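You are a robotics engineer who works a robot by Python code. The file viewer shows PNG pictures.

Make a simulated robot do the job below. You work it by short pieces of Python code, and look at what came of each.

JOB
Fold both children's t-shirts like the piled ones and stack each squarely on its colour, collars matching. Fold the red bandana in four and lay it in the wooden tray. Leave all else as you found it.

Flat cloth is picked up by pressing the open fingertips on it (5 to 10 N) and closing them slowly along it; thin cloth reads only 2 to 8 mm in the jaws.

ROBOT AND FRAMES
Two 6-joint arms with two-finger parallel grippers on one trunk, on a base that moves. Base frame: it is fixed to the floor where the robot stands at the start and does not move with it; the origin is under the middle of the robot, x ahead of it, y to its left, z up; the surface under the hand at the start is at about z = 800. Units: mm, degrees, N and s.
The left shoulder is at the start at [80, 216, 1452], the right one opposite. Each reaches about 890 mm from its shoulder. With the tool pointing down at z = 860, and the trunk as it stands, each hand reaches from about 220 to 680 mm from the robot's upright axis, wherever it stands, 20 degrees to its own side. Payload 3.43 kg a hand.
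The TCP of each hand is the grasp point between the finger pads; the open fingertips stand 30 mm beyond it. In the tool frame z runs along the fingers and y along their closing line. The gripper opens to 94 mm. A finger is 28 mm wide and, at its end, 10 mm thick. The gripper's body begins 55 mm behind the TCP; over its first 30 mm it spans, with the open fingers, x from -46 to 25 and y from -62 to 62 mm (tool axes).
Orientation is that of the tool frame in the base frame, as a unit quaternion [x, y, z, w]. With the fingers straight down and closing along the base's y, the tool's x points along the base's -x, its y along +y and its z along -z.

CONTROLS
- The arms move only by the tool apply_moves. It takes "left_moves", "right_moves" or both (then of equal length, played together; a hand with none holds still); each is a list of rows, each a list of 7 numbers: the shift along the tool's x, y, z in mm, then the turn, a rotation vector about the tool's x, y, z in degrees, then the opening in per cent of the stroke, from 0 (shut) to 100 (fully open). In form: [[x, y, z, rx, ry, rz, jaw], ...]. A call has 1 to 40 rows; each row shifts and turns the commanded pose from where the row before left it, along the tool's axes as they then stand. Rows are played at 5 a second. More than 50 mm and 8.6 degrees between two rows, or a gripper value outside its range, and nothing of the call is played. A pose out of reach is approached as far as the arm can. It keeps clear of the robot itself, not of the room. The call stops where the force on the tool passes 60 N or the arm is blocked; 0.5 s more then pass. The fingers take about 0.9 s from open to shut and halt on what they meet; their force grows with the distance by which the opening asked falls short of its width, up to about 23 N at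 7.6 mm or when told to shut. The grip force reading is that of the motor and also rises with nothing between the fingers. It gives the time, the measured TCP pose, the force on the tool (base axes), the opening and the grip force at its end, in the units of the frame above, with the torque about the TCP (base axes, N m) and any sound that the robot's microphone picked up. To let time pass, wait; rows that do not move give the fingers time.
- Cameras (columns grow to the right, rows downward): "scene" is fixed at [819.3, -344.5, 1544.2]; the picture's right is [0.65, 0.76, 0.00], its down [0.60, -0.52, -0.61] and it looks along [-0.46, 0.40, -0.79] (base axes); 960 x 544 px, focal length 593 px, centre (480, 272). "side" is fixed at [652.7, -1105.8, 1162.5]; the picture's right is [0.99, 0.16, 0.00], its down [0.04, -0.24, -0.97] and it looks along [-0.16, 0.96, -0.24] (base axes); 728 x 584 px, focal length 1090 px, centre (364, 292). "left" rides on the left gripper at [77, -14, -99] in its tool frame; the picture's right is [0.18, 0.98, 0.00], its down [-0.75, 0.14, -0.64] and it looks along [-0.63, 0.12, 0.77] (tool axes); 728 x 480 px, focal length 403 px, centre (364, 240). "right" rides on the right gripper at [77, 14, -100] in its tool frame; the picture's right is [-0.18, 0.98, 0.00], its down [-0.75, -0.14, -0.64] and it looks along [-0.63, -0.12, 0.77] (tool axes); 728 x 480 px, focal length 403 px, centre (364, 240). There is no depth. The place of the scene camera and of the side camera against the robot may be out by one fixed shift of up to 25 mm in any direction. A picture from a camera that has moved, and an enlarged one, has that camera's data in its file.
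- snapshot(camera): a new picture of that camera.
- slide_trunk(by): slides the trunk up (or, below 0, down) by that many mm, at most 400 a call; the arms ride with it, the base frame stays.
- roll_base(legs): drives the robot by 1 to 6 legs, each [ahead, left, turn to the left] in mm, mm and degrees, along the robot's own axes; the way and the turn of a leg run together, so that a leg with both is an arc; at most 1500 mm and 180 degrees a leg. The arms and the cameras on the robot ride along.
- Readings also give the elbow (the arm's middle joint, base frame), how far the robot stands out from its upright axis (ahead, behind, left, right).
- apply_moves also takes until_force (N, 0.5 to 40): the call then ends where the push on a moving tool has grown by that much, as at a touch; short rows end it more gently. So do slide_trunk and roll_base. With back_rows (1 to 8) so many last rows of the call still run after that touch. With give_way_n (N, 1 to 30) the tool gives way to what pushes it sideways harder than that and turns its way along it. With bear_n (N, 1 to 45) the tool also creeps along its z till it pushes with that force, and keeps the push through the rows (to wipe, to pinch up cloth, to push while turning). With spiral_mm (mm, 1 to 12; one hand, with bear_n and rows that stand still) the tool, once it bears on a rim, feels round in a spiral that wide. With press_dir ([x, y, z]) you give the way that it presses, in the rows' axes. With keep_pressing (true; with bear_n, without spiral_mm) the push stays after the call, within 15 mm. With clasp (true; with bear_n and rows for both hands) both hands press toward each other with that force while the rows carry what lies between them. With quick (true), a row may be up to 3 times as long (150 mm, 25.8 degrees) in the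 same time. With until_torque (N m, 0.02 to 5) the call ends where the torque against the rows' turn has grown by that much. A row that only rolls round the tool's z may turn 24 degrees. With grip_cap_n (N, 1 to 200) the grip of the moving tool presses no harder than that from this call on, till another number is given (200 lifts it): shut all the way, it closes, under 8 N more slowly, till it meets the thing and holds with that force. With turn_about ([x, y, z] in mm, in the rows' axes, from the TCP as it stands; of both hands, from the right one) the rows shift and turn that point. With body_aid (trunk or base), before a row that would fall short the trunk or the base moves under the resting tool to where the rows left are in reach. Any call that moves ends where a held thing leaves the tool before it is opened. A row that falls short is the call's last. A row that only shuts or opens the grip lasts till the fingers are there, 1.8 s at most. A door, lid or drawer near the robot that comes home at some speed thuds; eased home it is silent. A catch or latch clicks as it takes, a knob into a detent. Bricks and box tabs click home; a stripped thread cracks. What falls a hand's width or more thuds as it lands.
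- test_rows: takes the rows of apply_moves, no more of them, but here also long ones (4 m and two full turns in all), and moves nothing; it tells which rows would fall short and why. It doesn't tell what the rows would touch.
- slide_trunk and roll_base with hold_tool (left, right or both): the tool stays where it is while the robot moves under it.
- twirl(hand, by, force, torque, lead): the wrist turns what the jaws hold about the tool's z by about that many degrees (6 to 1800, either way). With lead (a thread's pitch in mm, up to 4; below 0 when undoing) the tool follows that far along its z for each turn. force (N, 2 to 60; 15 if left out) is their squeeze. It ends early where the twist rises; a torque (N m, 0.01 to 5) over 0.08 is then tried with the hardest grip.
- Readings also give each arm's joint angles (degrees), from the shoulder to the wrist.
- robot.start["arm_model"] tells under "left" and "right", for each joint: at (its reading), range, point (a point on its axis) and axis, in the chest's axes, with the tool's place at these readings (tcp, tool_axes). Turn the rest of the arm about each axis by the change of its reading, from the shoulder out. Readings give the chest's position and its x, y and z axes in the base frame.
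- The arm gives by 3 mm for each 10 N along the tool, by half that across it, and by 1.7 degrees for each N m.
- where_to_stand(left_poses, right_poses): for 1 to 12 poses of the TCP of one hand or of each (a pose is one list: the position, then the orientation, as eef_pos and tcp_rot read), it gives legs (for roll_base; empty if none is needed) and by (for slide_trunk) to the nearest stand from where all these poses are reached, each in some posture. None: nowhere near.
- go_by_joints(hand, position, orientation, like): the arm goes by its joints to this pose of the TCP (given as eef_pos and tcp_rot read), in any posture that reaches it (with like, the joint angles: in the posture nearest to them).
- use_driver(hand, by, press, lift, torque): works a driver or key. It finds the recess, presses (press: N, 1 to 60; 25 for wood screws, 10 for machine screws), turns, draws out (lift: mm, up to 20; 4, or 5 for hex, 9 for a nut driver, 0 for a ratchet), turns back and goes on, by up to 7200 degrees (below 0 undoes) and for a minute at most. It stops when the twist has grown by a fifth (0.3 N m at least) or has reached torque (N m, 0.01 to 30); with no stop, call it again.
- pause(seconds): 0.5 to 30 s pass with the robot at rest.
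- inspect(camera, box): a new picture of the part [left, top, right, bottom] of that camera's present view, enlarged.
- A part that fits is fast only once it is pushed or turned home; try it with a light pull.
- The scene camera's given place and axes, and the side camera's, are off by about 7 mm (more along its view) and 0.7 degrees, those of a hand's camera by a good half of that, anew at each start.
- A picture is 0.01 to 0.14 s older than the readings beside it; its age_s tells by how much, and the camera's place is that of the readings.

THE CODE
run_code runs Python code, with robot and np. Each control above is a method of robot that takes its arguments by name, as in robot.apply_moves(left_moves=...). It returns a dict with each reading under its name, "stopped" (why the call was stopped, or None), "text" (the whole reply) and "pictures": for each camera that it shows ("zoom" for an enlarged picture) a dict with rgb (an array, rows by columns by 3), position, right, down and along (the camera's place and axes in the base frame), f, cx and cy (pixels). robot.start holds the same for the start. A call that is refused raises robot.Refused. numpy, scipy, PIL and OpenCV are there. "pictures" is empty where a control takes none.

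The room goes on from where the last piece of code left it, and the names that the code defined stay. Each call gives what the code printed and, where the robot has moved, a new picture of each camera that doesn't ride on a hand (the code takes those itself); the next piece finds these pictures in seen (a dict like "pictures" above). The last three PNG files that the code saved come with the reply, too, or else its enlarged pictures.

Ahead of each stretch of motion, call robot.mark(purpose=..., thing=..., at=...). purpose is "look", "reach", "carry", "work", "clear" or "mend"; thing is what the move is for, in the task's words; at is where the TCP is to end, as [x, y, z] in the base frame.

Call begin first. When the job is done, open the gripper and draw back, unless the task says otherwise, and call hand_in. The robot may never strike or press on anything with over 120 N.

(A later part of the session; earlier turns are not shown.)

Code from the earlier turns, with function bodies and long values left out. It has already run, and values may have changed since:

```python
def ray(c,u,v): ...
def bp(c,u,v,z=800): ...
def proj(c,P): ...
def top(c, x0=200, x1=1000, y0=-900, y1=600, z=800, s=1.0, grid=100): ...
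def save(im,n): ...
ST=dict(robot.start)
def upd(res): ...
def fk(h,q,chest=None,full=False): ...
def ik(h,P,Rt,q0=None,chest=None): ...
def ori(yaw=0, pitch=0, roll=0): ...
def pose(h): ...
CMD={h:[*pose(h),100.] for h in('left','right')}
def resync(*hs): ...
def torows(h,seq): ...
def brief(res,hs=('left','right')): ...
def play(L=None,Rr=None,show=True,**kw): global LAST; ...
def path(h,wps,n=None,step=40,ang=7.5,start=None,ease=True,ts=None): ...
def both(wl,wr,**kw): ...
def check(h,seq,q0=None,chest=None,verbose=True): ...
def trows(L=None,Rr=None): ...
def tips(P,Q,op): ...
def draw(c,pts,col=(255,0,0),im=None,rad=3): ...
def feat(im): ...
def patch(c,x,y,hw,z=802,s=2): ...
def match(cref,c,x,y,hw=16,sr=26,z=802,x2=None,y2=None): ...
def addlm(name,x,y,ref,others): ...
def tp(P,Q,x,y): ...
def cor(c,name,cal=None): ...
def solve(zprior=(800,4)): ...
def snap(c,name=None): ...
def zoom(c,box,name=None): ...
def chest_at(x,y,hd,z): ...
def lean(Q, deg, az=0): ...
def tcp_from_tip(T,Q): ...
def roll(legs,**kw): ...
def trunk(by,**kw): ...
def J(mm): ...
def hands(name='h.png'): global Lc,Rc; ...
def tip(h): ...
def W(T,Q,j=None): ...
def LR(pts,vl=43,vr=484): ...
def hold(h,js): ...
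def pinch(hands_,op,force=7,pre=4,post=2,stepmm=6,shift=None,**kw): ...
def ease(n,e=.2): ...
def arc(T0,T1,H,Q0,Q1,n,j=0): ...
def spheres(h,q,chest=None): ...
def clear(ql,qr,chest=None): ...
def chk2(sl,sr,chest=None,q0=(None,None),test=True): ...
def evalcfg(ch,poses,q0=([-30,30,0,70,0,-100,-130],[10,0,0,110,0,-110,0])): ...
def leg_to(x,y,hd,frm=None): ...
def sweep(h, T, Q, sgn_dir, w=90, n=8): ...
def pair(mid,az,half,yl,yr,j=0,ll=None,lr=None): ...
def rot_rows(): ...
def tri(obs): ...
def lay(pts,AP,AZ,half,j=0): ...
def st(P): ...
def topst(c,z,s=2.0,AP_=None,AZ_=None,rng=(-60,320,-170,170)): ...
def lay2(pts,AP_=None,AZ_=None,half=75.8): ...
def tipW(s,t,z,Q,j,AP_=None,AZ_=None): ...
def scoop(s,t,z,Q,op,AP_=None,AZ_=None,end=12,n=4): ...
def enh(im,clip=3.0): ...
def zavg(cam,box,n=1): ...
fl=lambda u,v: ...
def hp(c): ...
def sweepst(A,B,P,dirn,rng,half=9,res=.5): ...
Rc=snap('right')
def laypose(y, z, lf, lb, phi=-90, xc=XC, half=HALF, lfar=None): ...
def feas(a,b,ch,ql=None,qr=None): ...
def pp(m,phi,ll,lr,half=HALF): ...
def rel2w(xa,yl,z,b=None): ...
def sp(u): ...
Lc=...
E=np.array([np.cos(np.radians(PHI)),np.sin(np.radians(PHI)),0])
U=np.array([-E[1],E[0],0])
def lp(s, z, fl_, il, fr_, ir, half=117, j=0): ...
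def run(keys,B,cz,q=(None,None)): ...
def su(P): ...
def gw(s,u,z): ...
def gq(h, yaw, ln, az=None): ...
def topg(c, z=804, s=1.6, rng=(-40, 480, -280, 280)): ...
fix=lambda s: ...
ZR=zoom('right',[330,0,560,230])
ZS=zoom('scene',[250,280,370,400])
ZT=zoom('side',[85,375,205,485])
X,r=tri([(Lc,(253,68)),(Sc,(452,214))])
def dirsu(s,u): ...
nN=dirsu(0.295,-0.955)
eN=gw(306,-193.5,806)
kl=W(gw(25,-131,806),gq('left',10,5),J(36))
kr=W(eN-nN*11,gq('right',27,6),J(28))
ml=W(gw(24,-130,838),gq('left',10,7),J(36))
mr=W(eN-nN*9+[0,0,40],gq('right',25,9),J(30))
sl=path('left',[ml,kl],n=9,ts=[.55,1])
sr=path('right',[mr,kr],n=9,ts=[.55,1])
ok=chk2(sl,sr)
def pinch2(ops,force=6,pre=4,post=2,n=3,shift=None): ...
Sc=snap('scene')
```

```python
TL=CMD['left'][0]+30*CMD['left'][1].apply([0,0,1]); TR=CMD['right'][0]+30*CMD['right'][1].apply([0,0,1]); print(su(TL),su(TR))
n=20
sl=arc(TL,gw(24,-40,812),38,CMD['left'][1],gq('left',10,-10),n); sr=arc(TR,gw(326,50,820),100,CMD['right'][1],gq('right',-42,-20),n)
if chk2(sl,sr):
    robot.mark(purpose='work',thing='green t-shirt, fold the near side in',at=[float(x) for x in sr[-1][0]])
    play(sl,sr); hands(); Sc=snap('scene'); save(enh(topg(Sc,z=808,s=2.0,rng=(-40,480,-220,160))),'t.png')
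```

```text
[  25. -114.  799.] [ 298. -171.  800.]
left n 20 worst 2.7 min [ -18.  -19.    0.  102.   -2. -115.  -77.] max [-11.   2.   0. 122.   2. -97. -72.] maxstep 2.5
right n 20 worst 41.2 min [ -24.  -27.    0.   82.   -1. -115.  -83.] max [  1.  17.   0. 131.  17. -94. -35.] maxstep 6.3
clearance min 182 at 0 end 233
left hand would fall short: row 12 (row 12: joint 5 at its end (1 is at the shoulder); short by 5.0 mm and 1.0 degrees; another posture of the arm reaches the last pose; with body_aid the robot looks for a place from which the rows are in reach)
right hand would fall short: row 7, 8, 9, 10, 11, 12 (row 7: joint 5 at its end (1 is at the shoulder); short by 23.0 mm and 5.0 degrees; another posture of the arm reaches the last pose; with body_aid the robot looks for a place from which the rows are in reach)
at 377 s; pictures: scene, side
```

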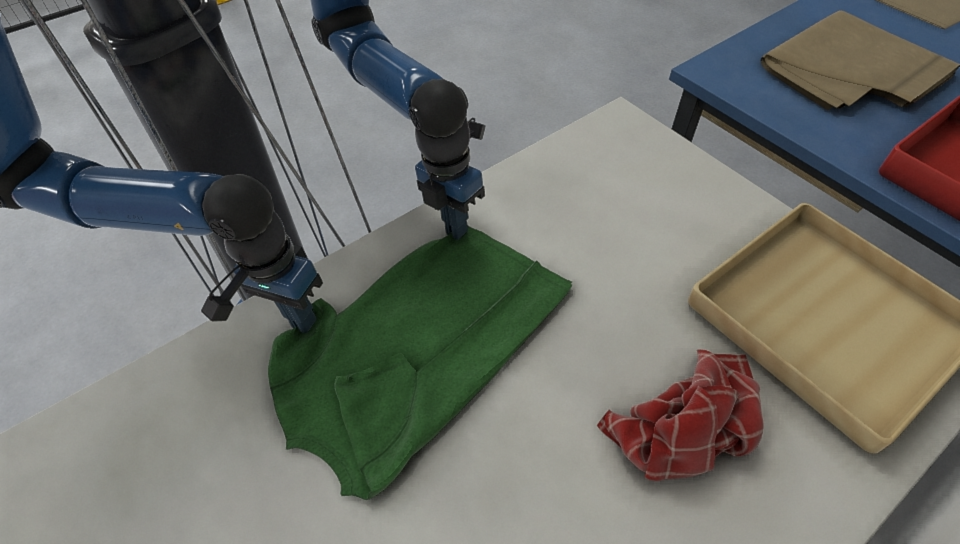

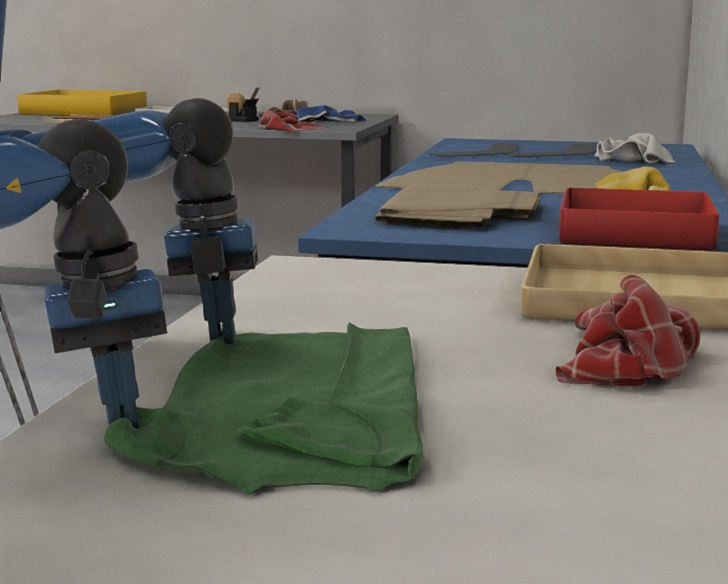

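```python
def addlean(seq,deg,az):
    out=[]; uu=ease(len(seq))
    for (P,Q,j),u in zip(seq,uu):
        T=P+30*Q.apply([0,0,1]); Q2=lean(Q,deg*np.sin(np.pi*min(u,1)),az); out.append((tcp_from_tip(T,Q2),Q2,j))
    return out
for dl,dr in ((3,14),(4,18),(5,22)):
    sl2,sr2=addlean(sl,dl,10),addlean(sr,dr,10)
    ok=chk2(sl2,sr2)
    if ok: break
if ok:
    robot.mark(purpose='work',thing='green t-shirt, fold the near side in',at=[float(x) for x in sr[-1][0]])
    play(sl2,sr2); hands(); Sc=snap('scene'); save(enh(topg(Sc,z=808,s=2.0,rng=(-40,480,-220,160))),'t.png')
```

```text
left n 20 worst 0.0 min [ -18.  -19.    0.  102.   -2. -114.  -77.] max [-11.   2.   0. 123.   2. -97. -71.] maxstep 2.6
right n 20 worst 5.6 min [ -24.  -27.    0.   82.   -1. -115.  -83.] max [  1.  17.   0. 136.  17. -93. -35.] maxstep 7.4
clearance min 182 at 0 end 233
right hand would fall short: row 12, 14 (row 12: joint 5 at its end (1 is at the shoulder); short by 20.0 mm and 5.0 degrees; another posture of the arm reaches the last pose; with body_aid the robot looks for a place from which the rows are in reach)
left n 20 worst 0.0 min [ -18.  -19.    0.  102.   -2. -114.  -77.] max [-11.   2.   0. 123.   2. -97. -71.] maxstep 2.7
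right n 20 worst 0.0 min [ -24.  -28.    0.   82.   -2. -114.  -83.] max [  1.  17.   0. 137.  17. -93. -35.] maxstep 7.7
clearance min 182 at 0 end 233
every row is in reach
t 381.4 stopped: None
  left [380.1  60.1 842.7] z-ax [-0.17 -0.03 -0.98] y-ax [ 0.97  0.17 -0.18] F [1.1, -0.8, 1.1] open 3.8 grip 23.0 q [-11.5, 2.5, 0.0, 102.2, 2.2, -114.6, -77.4] err [ 1.2 -0.2  1.2]
  right [ 522.8 -229.8  848.8] z-ax [-0.25  0.24 -0.94] y-ax [-0.7   0.63  0.34] F [-1.1, 0.7, -0.5] open 2.6 grip 22.8 q [1.0, 17.1, 0.0, 82.6, 16.8, -111.6, -34.6] err [ 0.3 -0.6  0.6]
at 382 s; pictures: scene, side, h.png, t.png
```

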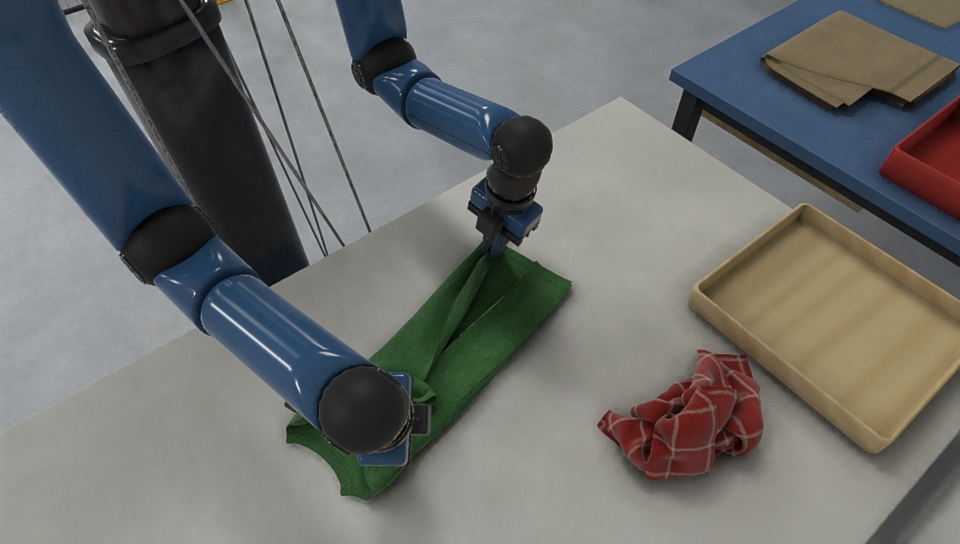

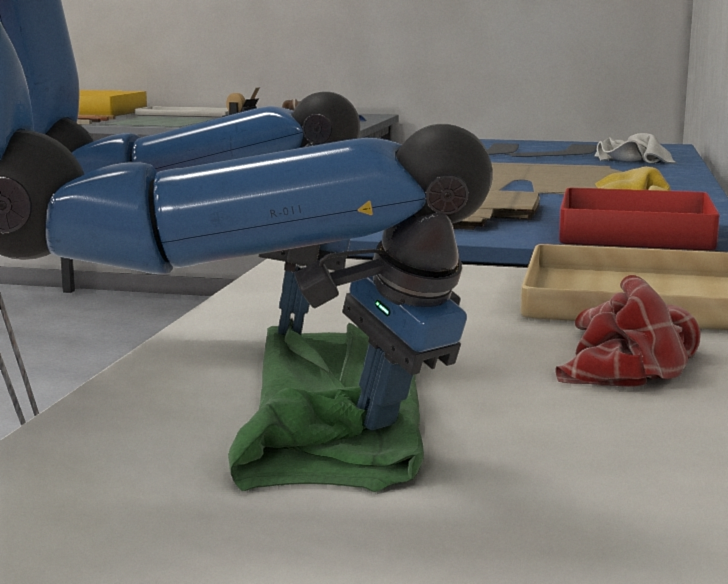

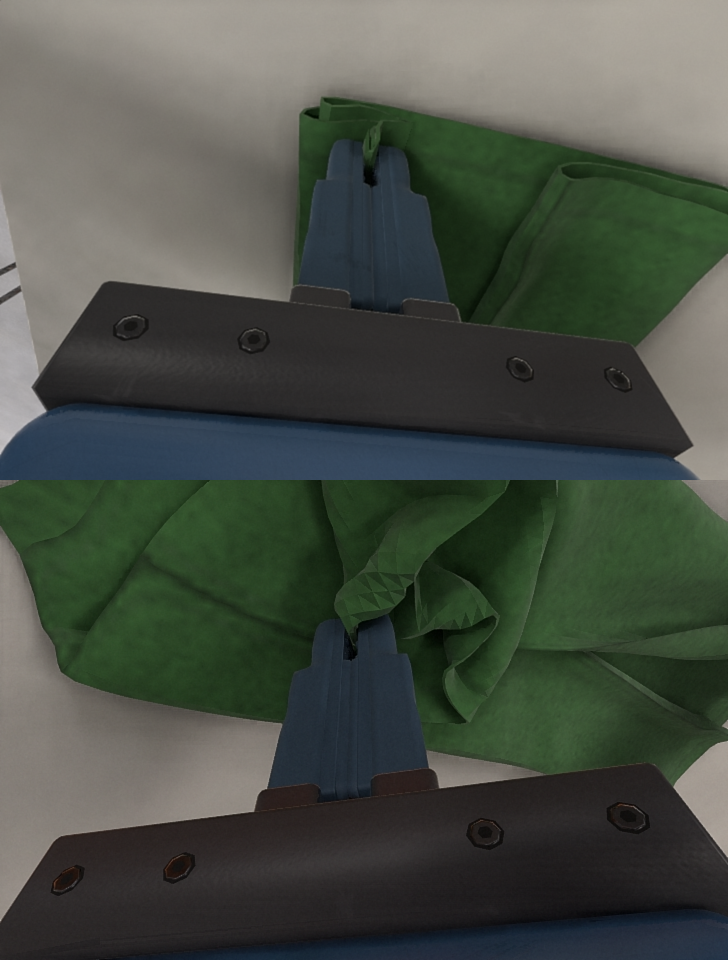

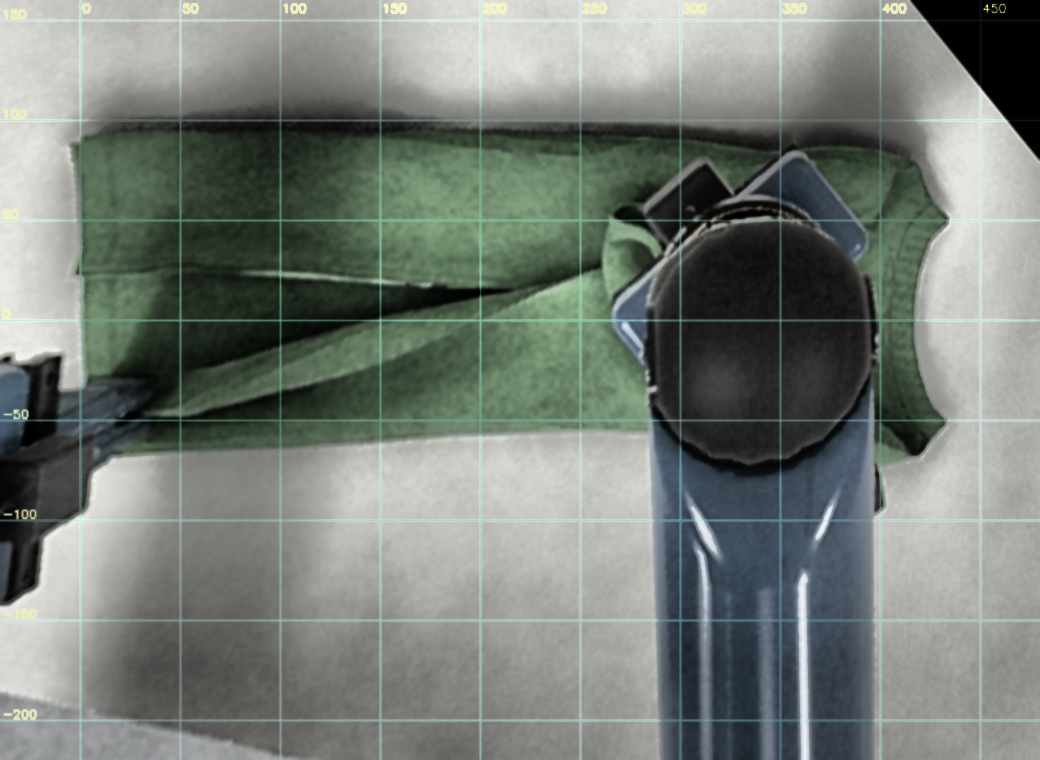

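```python
ZR=zoom('right',[280,0,620,260]); save(enh(ZR['rgb']),'a.png')
ZT=zoom('side',[215,340,445,500]); save(enh(ZT['rgb']),'b.png')
save(enh(topg(Rc,z=815,s=3.0,rng=(150,450,-120,120))),'t.png')
print(su(bp(Lc,303,108,808)),su(bp(Lc,296,280,808)),su(bp(Lc,323,97,806)))
```

```text
[  8. -63. 808.] [ 93. -59. 808.] [  3. -57. 806.]
at 382 s; pictures: a.png, b.png, t.png
```

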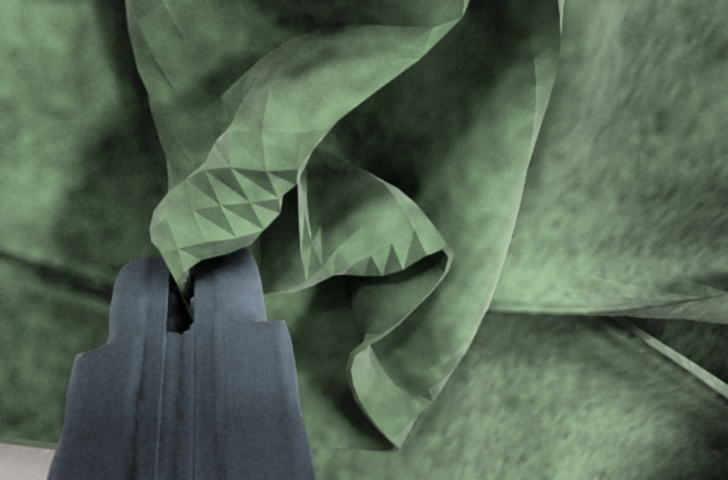

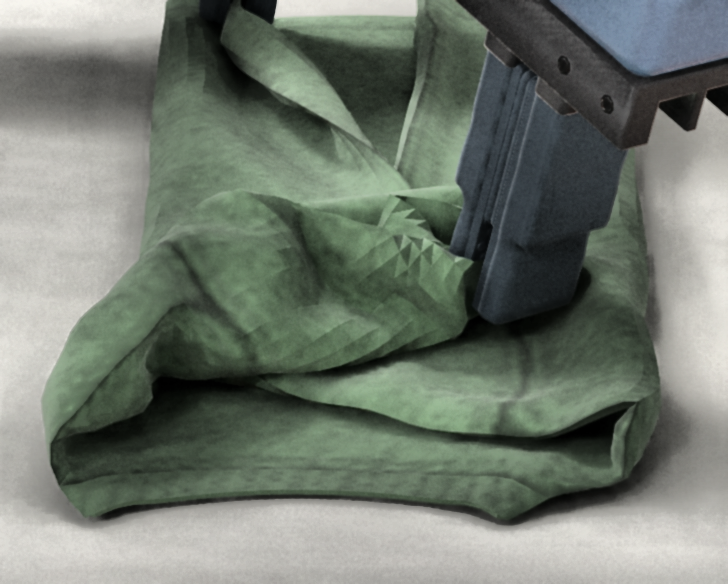

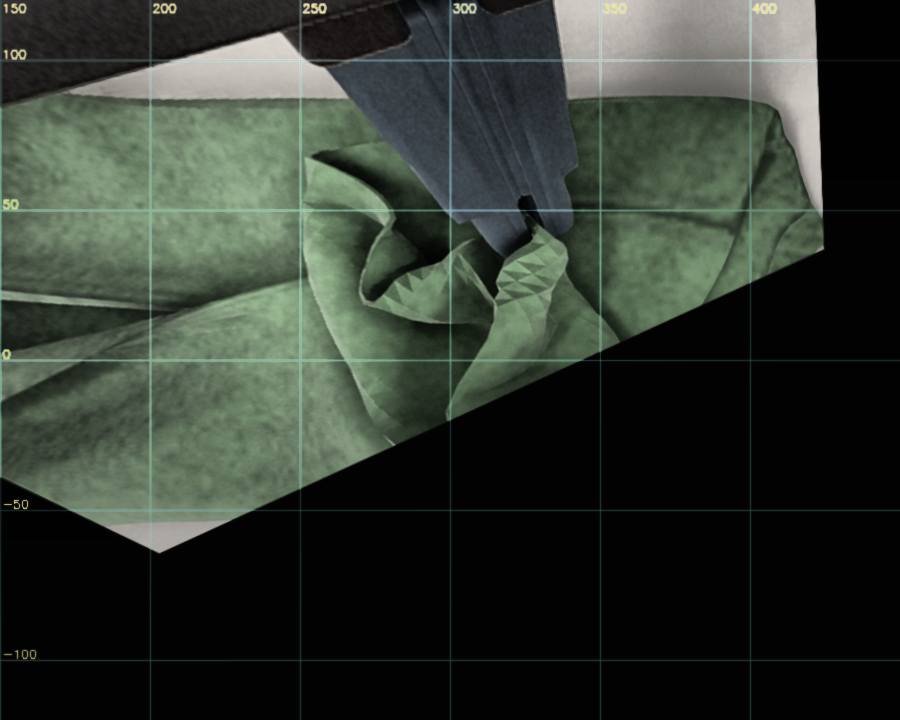

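```python
resync('right')
T0=tip('right'); Q0=CMD['right'][1]; zt=Q0.apply([0,0,1])
wr=[W(T0-zt*4+[0,0,2],Q0,J(20)),W(T0-zt*26+[0,0,3],lean(Q0,4,10),J(24)),W(gw(340,25,880),gq('right',-20,3),J(30)),W(gw(345,-30,905),gq('right',0,10),J(34))]
sr=path('right',wr,n=13,ts=[.22,.45,.72,1]); sr=fix(sr); sl=hold('left',[0]*len(sr))
if chk2(sl,sr):
    robot.mark(purpose='mend',thing='green t-shirt, near sleeve',at=[float(x) for x in sr[-1][0]])
    play(None,sr); hands(); Sc=snap('scene'); ZS=zoom('scene',[290,330,470,470]); save(enh(ZS['rgb']),'a.png'); ZT=zoom('side',[215,340,445,500]); save(enh(ZT['rgb']),'b.png')
```

```text
left n 13 worst 0.0 min [ -11.    2.    0.  102.    2. -114.  -77.] max [ -11.    2.    0.  102.    2. -114.  -77.] maxstep 0.0
right n 13 worst 0.0 min [  -9.   -5.    0.   82.   -3. -115.  -73.] max [   2.   17.    0.  127.   17. -112.  -34.] maxstep 7.2
clearance min 214 at 10 end 219
every row is in reach
Traceback (most recent call last):
  File "code136", line 7, in <module>
    play(None,sr); hands(); Sc=snap('scene'); ZS=zoom('scene',[290,330,470,470]); save(enh(ZS['rgb']),'a.png'); ZT=zoom('side',[215,340,445,500]); save(enh(ZT['rgb']),'b.png')
    ~~~~^^^^^^^^^
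  File "code5", line 25, in play
    res=upd(robot.apply_moves(**a,**kw)); LAST=res
            ~~~~~~~~~~~~~~~~~^^^^^^^^^^
Refused: row 7 steps farther than a row can; nothing moved
at 382 s; pictures: scene, side
```

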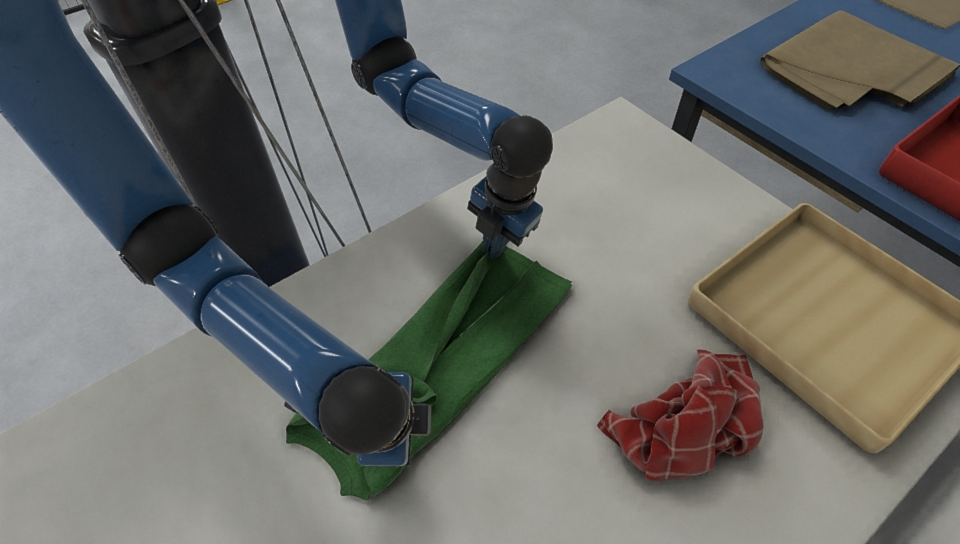

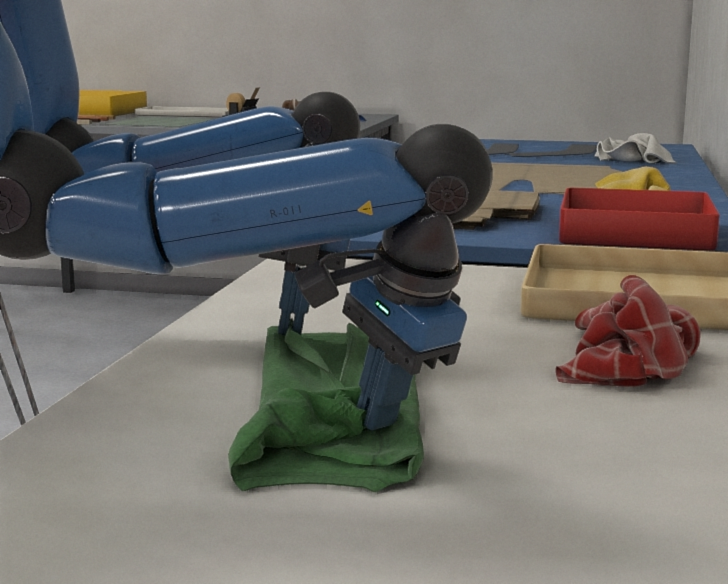

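```python
sr=fix(path('right',wr,n=16,ts=[.18,.38,.72,1]))
def maxstep(h,s):
    r_=np.array(torows(h,s)); return np.linalg.norm(r_[:,:3],axis=1).max().round(1),np.linalg.norm(r_[:,3:6],axis=1).max().round(1)
print(maxstep('right',sr))
if chk2(hold('left',[0]*len(sr)),sr):
    play(None,sr); hands(); Sc=snap('scene'); ZS=zoom('scene',[290,330,470,470]); save(enh(ZS['rgb']),'a.png'); ZT=zoom('side',[215,340,445,500]); save(enh(ZT['rgb']),'b.png')
```

```text
(np.float64(16.5), np.float64(6.1))
left n 16 worst 0.0 min [ -11.    2.    0.  102.    2. -114.  -77.] max [ -11.    2.    0.  102.    2. -114.  -77.] maxstep 0.0
right n 16 worst 0.0 min [  -9.   -5.    0.   82.   -3. -115.  -73.] max [   2.   17.    0.  127.   17. -112.  -34.] maxstep 4.8
clearance min 214 at 11 end 219
every row is in reach
t 385.5 stopped: None
  right [ 434.6 -255.5  934.5] z-ax [ 0.17  0.   -0.99] y-ax [-0.99 -0.   -0.17] F [0.0, 1.2, -1.7] open 32.6 grip 0.1 q [-8.4, -4.6, 0.0, 127.3, -3.3, -113.3, -73.6] err [ 0.4 -0.5 -0. ]
at 386 s; pictures: scene, side, h.png, a.png, b.png
```

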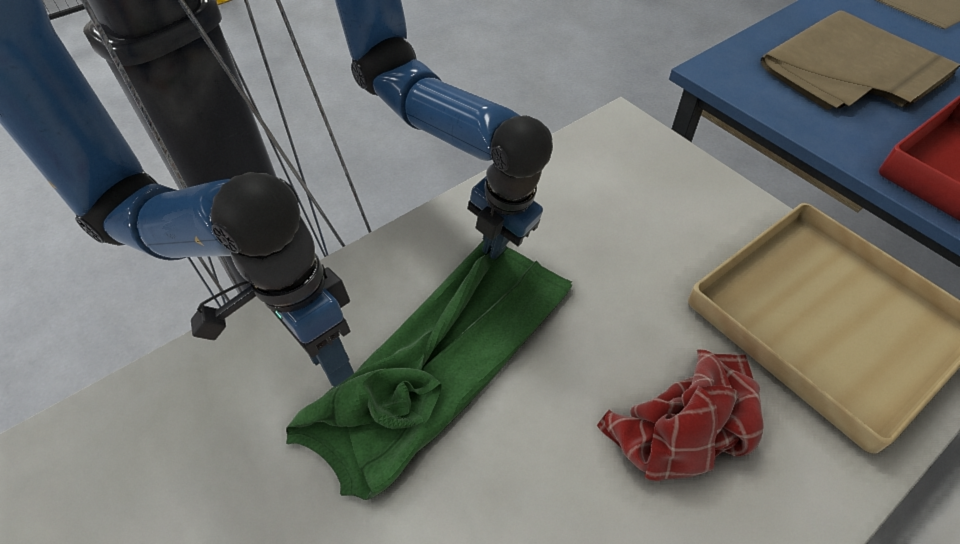

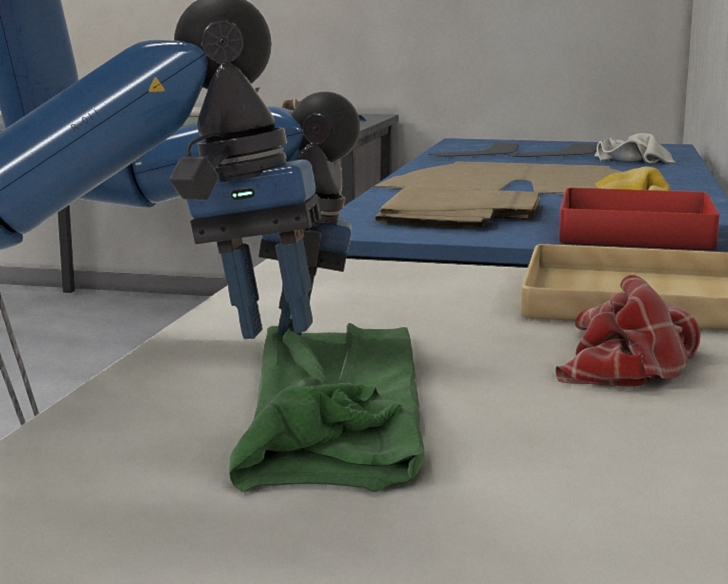

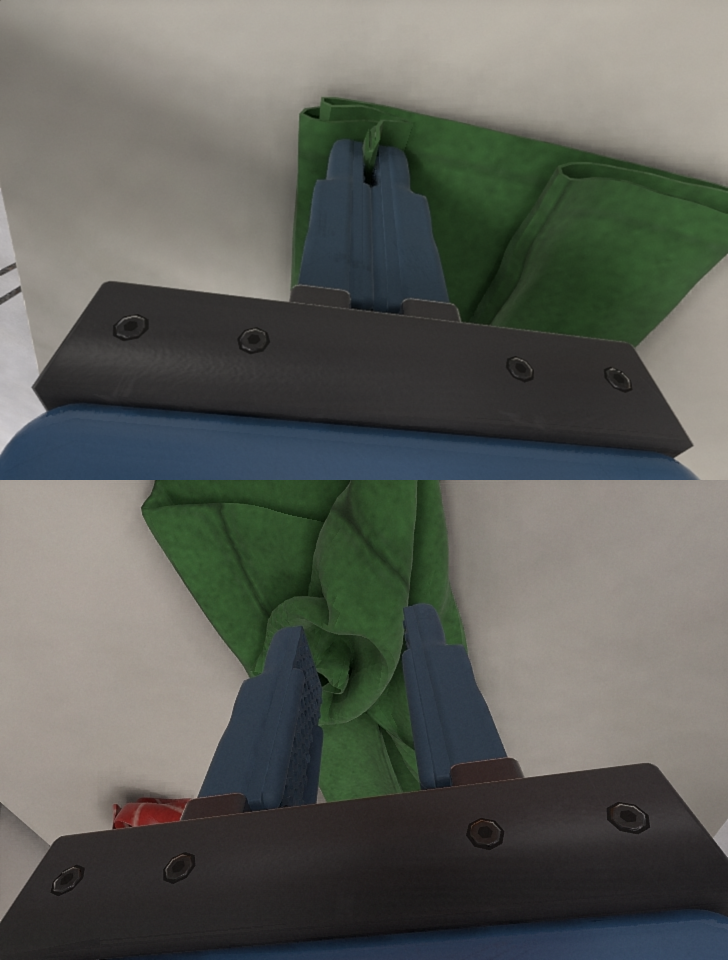

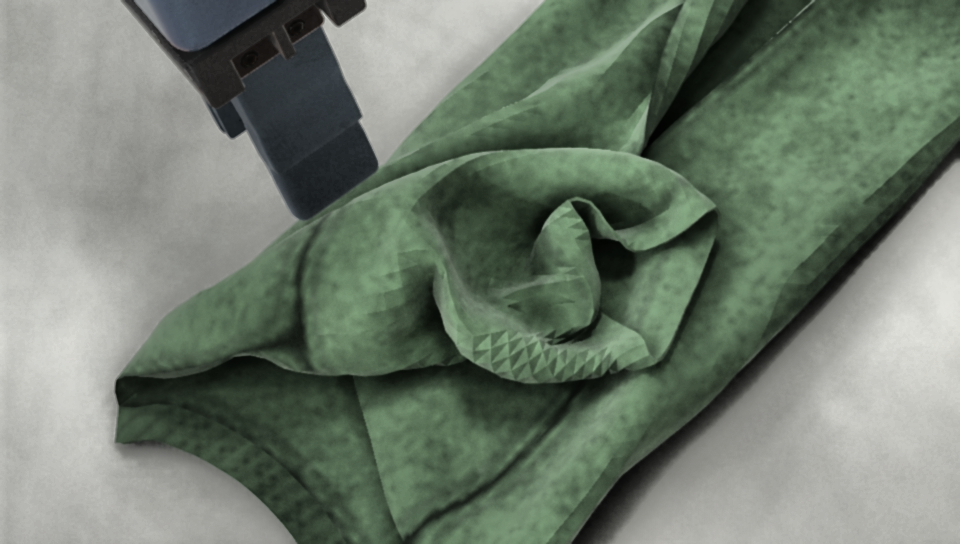

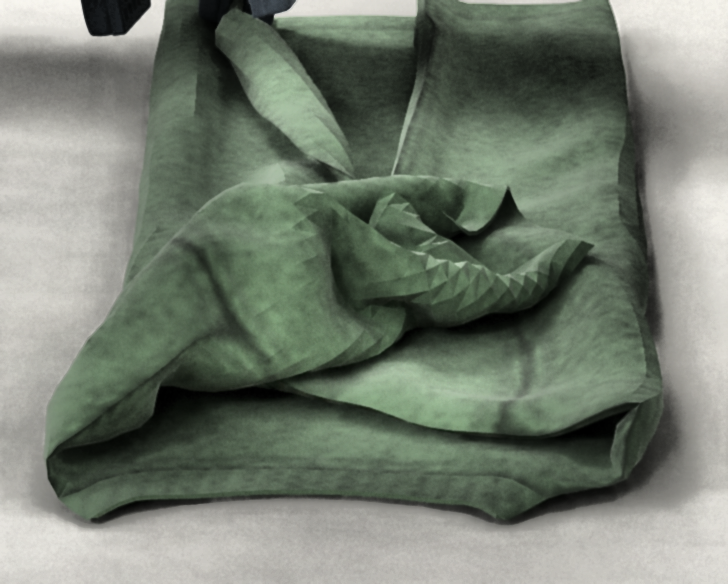

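```python
ZR=zoom('right',[240,90,440,260]); save(enh(ZR['rgb']),'a.png')
for n_,a,b in [('fin',(577,201),(390,195)),('lowcorner',(714,210),(508,187)),('farcorner',(648,358),(592,243)),('valley',(632,250),(478,232)),('ridge',(440,262),(305,192)),('seam top',(312,228),(183,238))]:
    X,r=tri([(ZS,a),(ZT,b)]); print(n_,su(X),r,proj(ZR,X).round(0))
save(np.hstack([enh(topg(ZS,z=825,s=4,rng=(230,420,-80,100))),enh(topg(ZR,z=825,s=4,rng=(230,420,-80,100)))]),'t.png')
```

```text
fin [284.  18. 832.] [0.1 0.1] [365. 333.]
lowcorner [255.  53. 825.] [0.5 0.5] [290. 431.]
farcorner [310.  73. 828.] [1. 1.] [105. 278.]
valley [283.  42. 822.] [1.4 1.4] [285. 328.]
ridge [331.  -0. 847.] [4.8 4.8] [340. 159.]
seam top [349. -37. 843.] [0.9 0.9] [506.  -6.]
at 386 s; pictures: a.png, t.png
```

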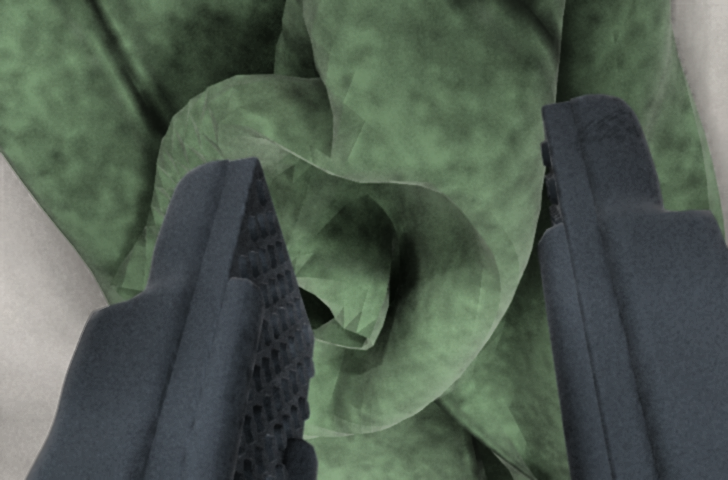

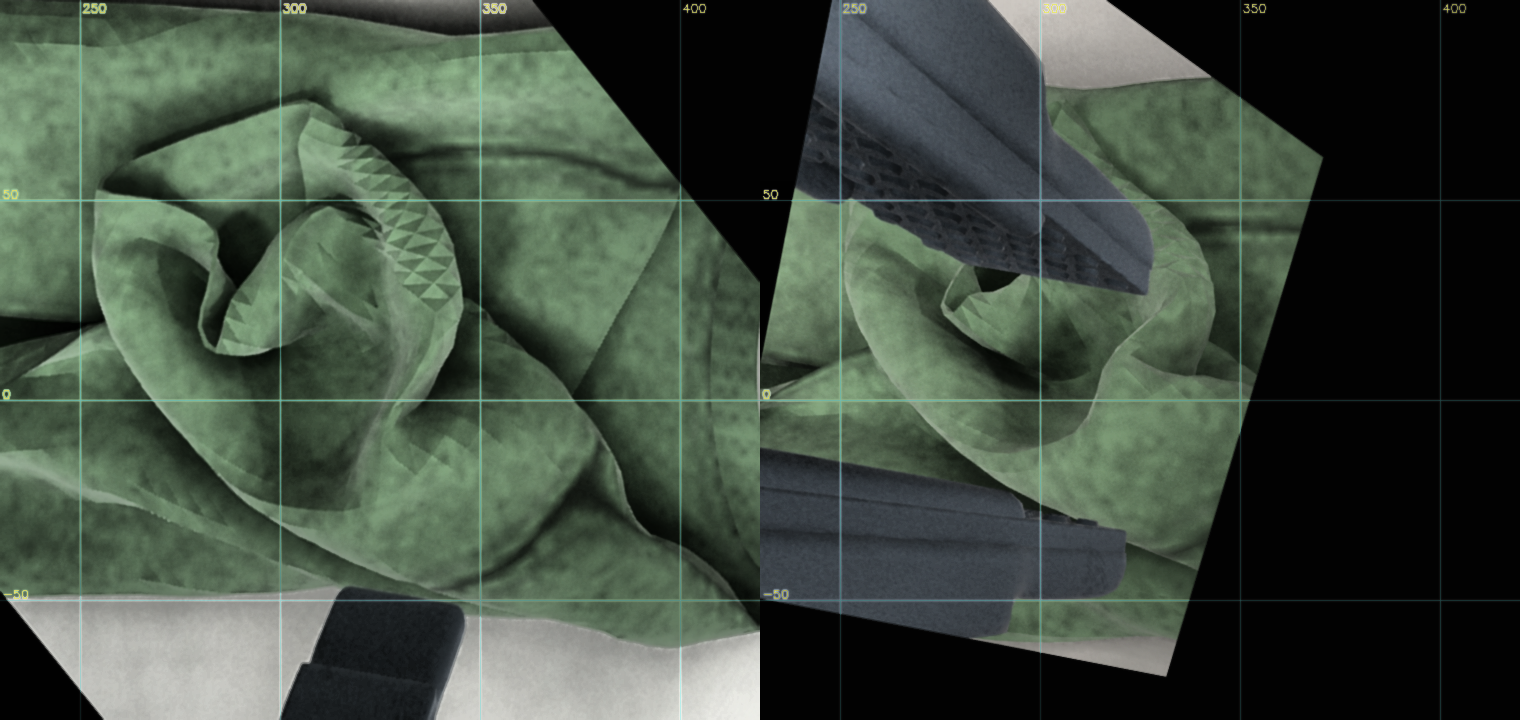

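```python
resync('right')
Qf=ori(173); Tf=gw(286,22,819)
sr=path('right',[W(gw(300,10,880),lean(ori(150),5,10),J(26)),W(Tf+[0,0,28],Qf,J(25)),W(Tf,Qf,J(25))],n=18,ts=[.55,.8,1])
print(maxstep('right',sr))
if chk2(hold('left',[0]*len(sr)),sr):
    robot.mark(purpose='mend',thing='green t-shirt, near cuff',at=[float(x) for x in sr[-1][0]])
    play(None,sr); hands(); ZT=zoom('side',[215,340,445,500]); save(enh(ZT['rgb']),'b.png')
```

```text
(np.float64(10.4), np.float64(6.6))
left n 18 worst 0.0 min [ -11.    2.    0.  102.    2. -114.  -77.] max [ -11.    2.    0.  102.    2. -114.  -77.] maxstep 0.0
right n 18 worst 0.0 min [ -14.   -4.    0.   99.   -3. -114. -149.] max [  -9.    8.    0.  127.    0. -106.  -76.] maxstep 6.1
clearance min 155 at 17 end 155
every row is in reach
t 389.8 stopped: None
  right [ 480.9 -187.9  848.6] z-ax [-0. -0. -1.] y-ax [-0.12 -0.99  0.  ] F [-0.8, 0.2, -0.5] open 24.6 grip 0.0 q [-14.2, 6.9, 0.0, 98.6, -0.2, -105.5, -149.1] err [ 0.6 -0.1 -0.4]
at 390 s; pictures: scene, side, h.png, b.png
```

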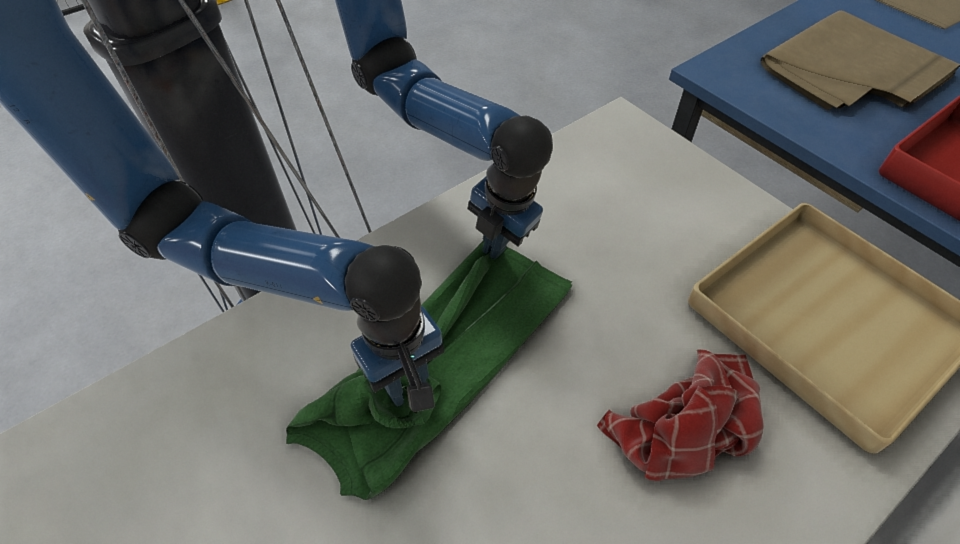

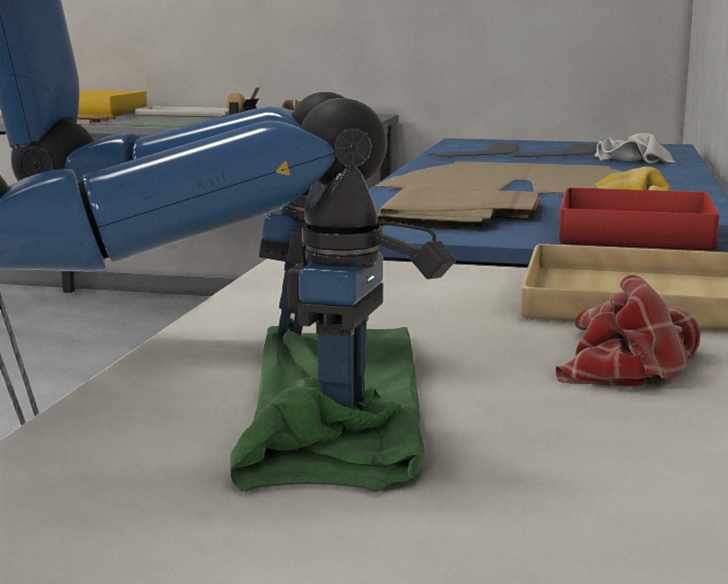

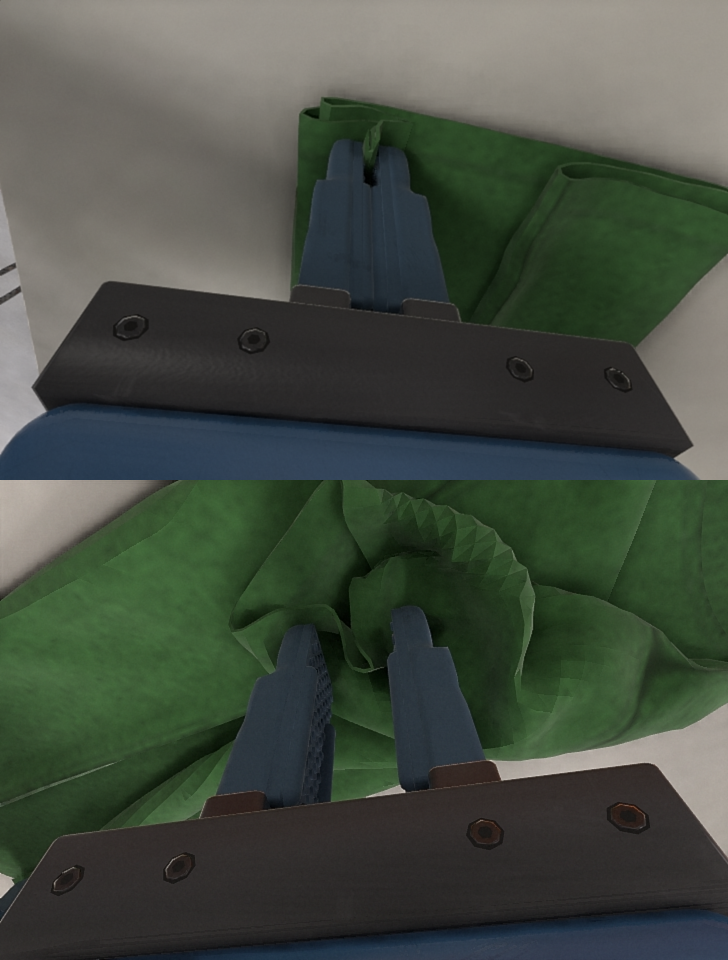

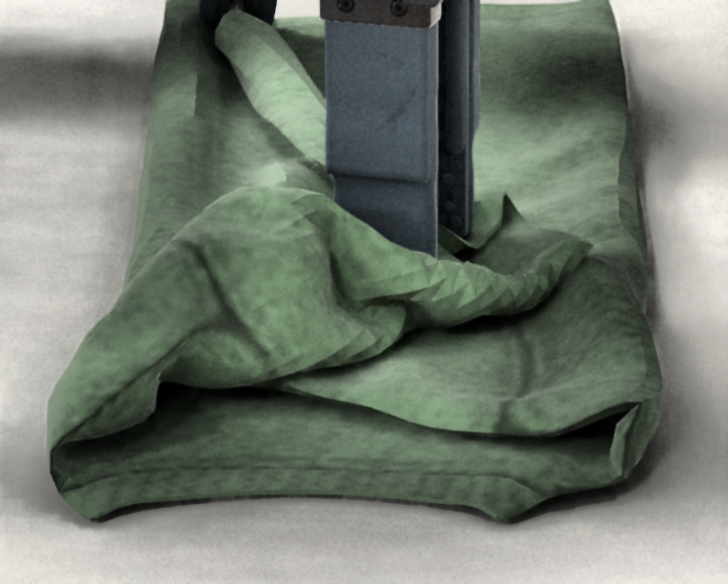

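```python
sr=[W(Tf+[0,0,-2],Qf,j) for j in (J(15),0,0,0)]
play(None,sr)
if ST['right_gripper_force']>5:
    resync('left')
    wr=[W(gw(290,12,872),lean(Qf,8,10),0),W(gw(298,-50,930),lean(Qf,20,10),0),W(gw(303,-115,915),lean(Qf,22,10),0)]
    wl=[W(gw(24,-46,824),gq('left',10,-6),0),W(gw(24,-66,836),gq('left',10,0),0),W(gw(24,-92,830),gq('left',10,4),0)]
    sl=path('left',wl,n=13,ts=[.3,.68,1]); sr=path('right',wr,n=13,ts=[.3,.68,1])
    if chk2(sl,sr):
        robot.mark(purpose='mend',thing='green t-shirt, near flap',at=[float(x) for x in sr[-1][0]])
        play(sl,sr); hands(); ZT=zoom('side',[165,290,445,500]); save(enh(ZT['rgb']),'b.png'); Sc=snap('scene'); save(enh(topg(Sc,z=808,s=2.0,rng=(-40,480,-220,160))),'t.png')
```

```text
t 391.7 stopped: None
  right [ 481.3 -188.1  846.4] z-ax [-0. -0. -1.] y-ax [-0.13 -0.99  0.  ] F [-0.8, -0.4, 0.1] open 2.9 grip 23.0 q [-14.1, 6.9, 0.0, 98.2, -0.2, -105.2, -149.1] err [ 1.  -0.3 -0.6]
left n 13 worst 0.0 min [ -16.  -14.    0.  103.   -1. -114.  -77.] max [ -12.    2.    0.  122.    2. -105.  -74.] maxstep 2.2
right n 13 worst 0.0 min [ -26.  -25.    0.  100.   -9. -109. -149.] max [ -14.    6.    0.  143.   -0.  -98. -140.] maxstep 5.9
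clearance min 154 at 0 end 171
every row is in reach
t 394.8 stopped: None
  left [321.1  50.1 860.4] z-ax [ 0.06  0.01 -1.  ] y-ax [0.98 0.17 0.07] F [-0.9, -2.7, 0.0] open 3.8 grip 23.3 q [-16.1, -13.7, 0.0, 122.3, -0.8, -104.9, -73.8] err [0.6 0.1 0.5]
  right [ 338.3 -229.7  942.8] z-ax [ 0.37  0.06 -0.93] y-ax [-0.11 -0.99 -0.11] F [0.0, 1.8, -1.3] open 2.9 grip 23.3 q [-26.4, -24.9, 0.0, 143.1, -9.7, -98.4, -139.8] err [ 1.   0.6 -0. ]
at 395 s; pictures: scene, side, h.png, b.png, t.png
```

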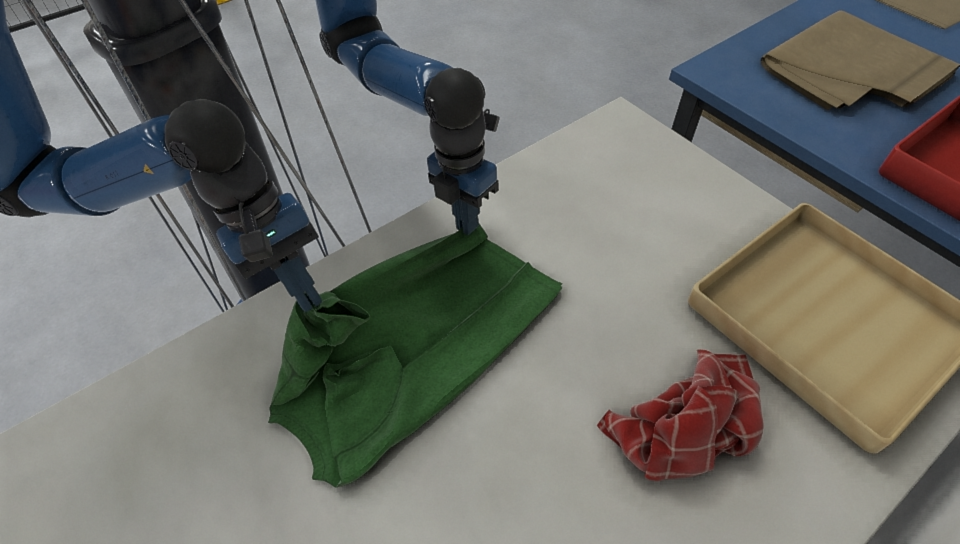

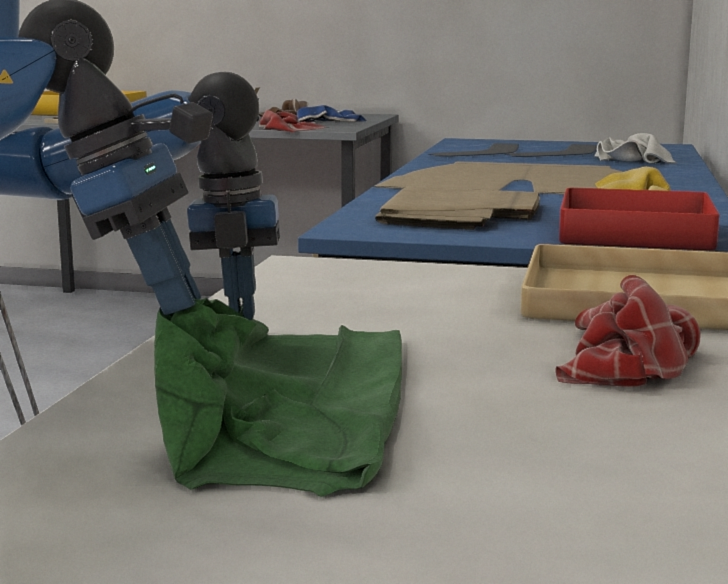

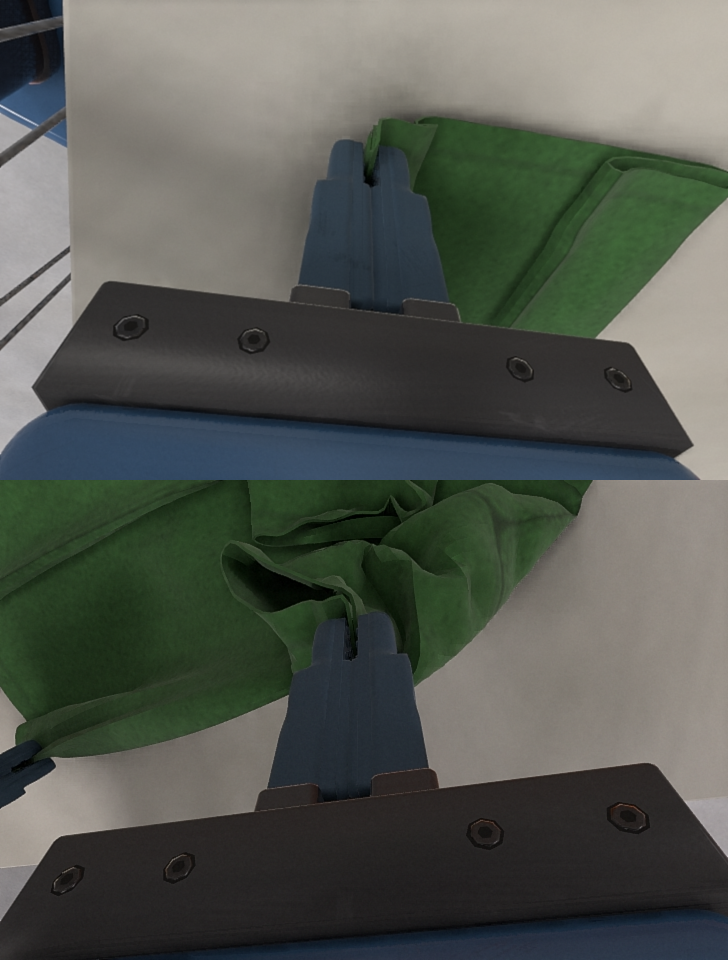

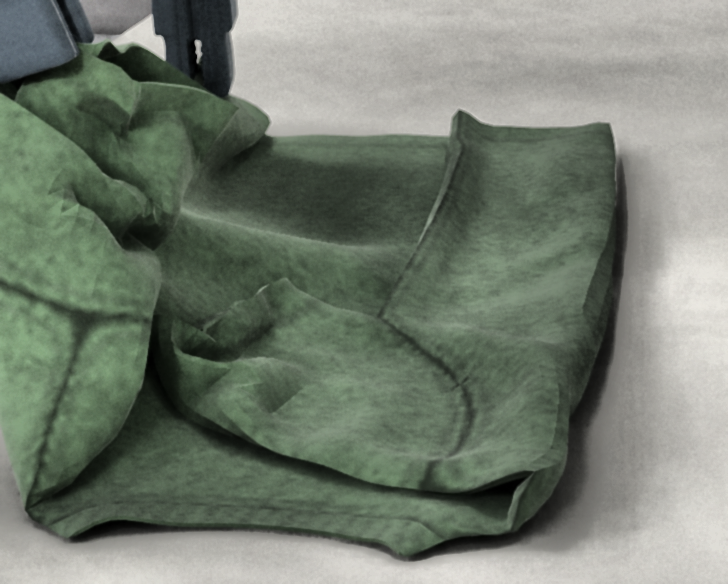

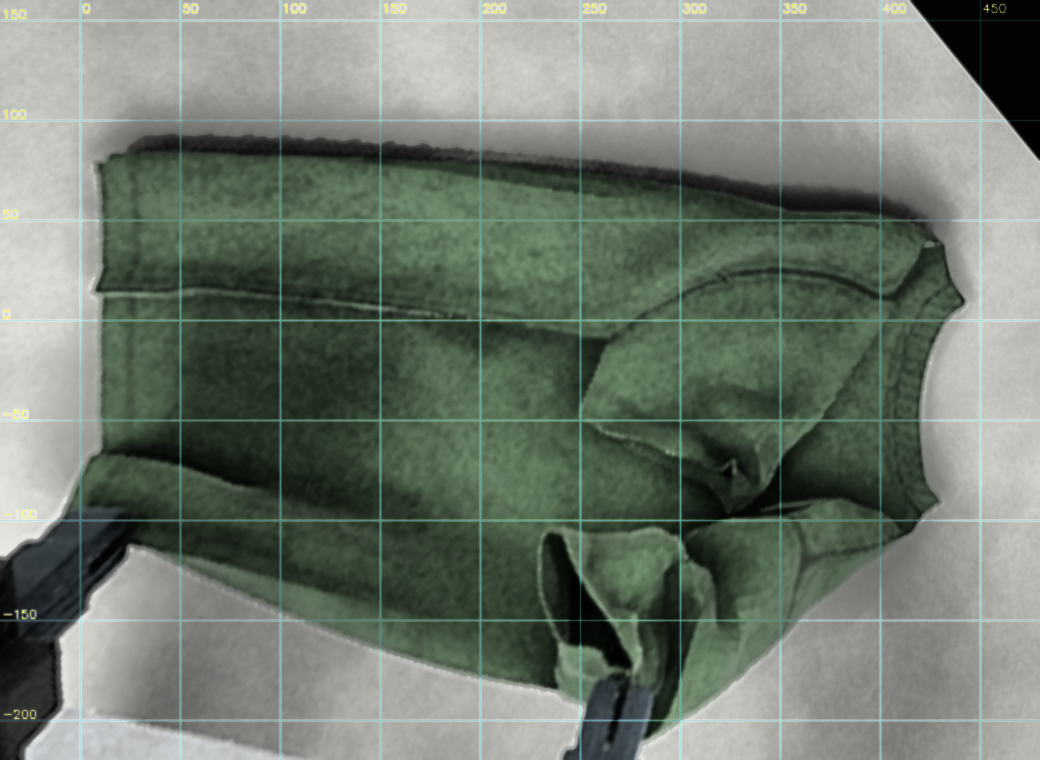

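```python
ZR=zoom('right',[190,0,530,220]); save(enh(ZR['rgb']),'a.png')
ZS=zoom('scene',[255,270,405,420]); save(enh(ZS['rgb']),'b.png'); ZT=zoom('side',[140,280,290,430]); save(enh(ZT['rgb']),'c.png')
```

```text
at 395 s; pictures: a.png, b.png, c.png
```

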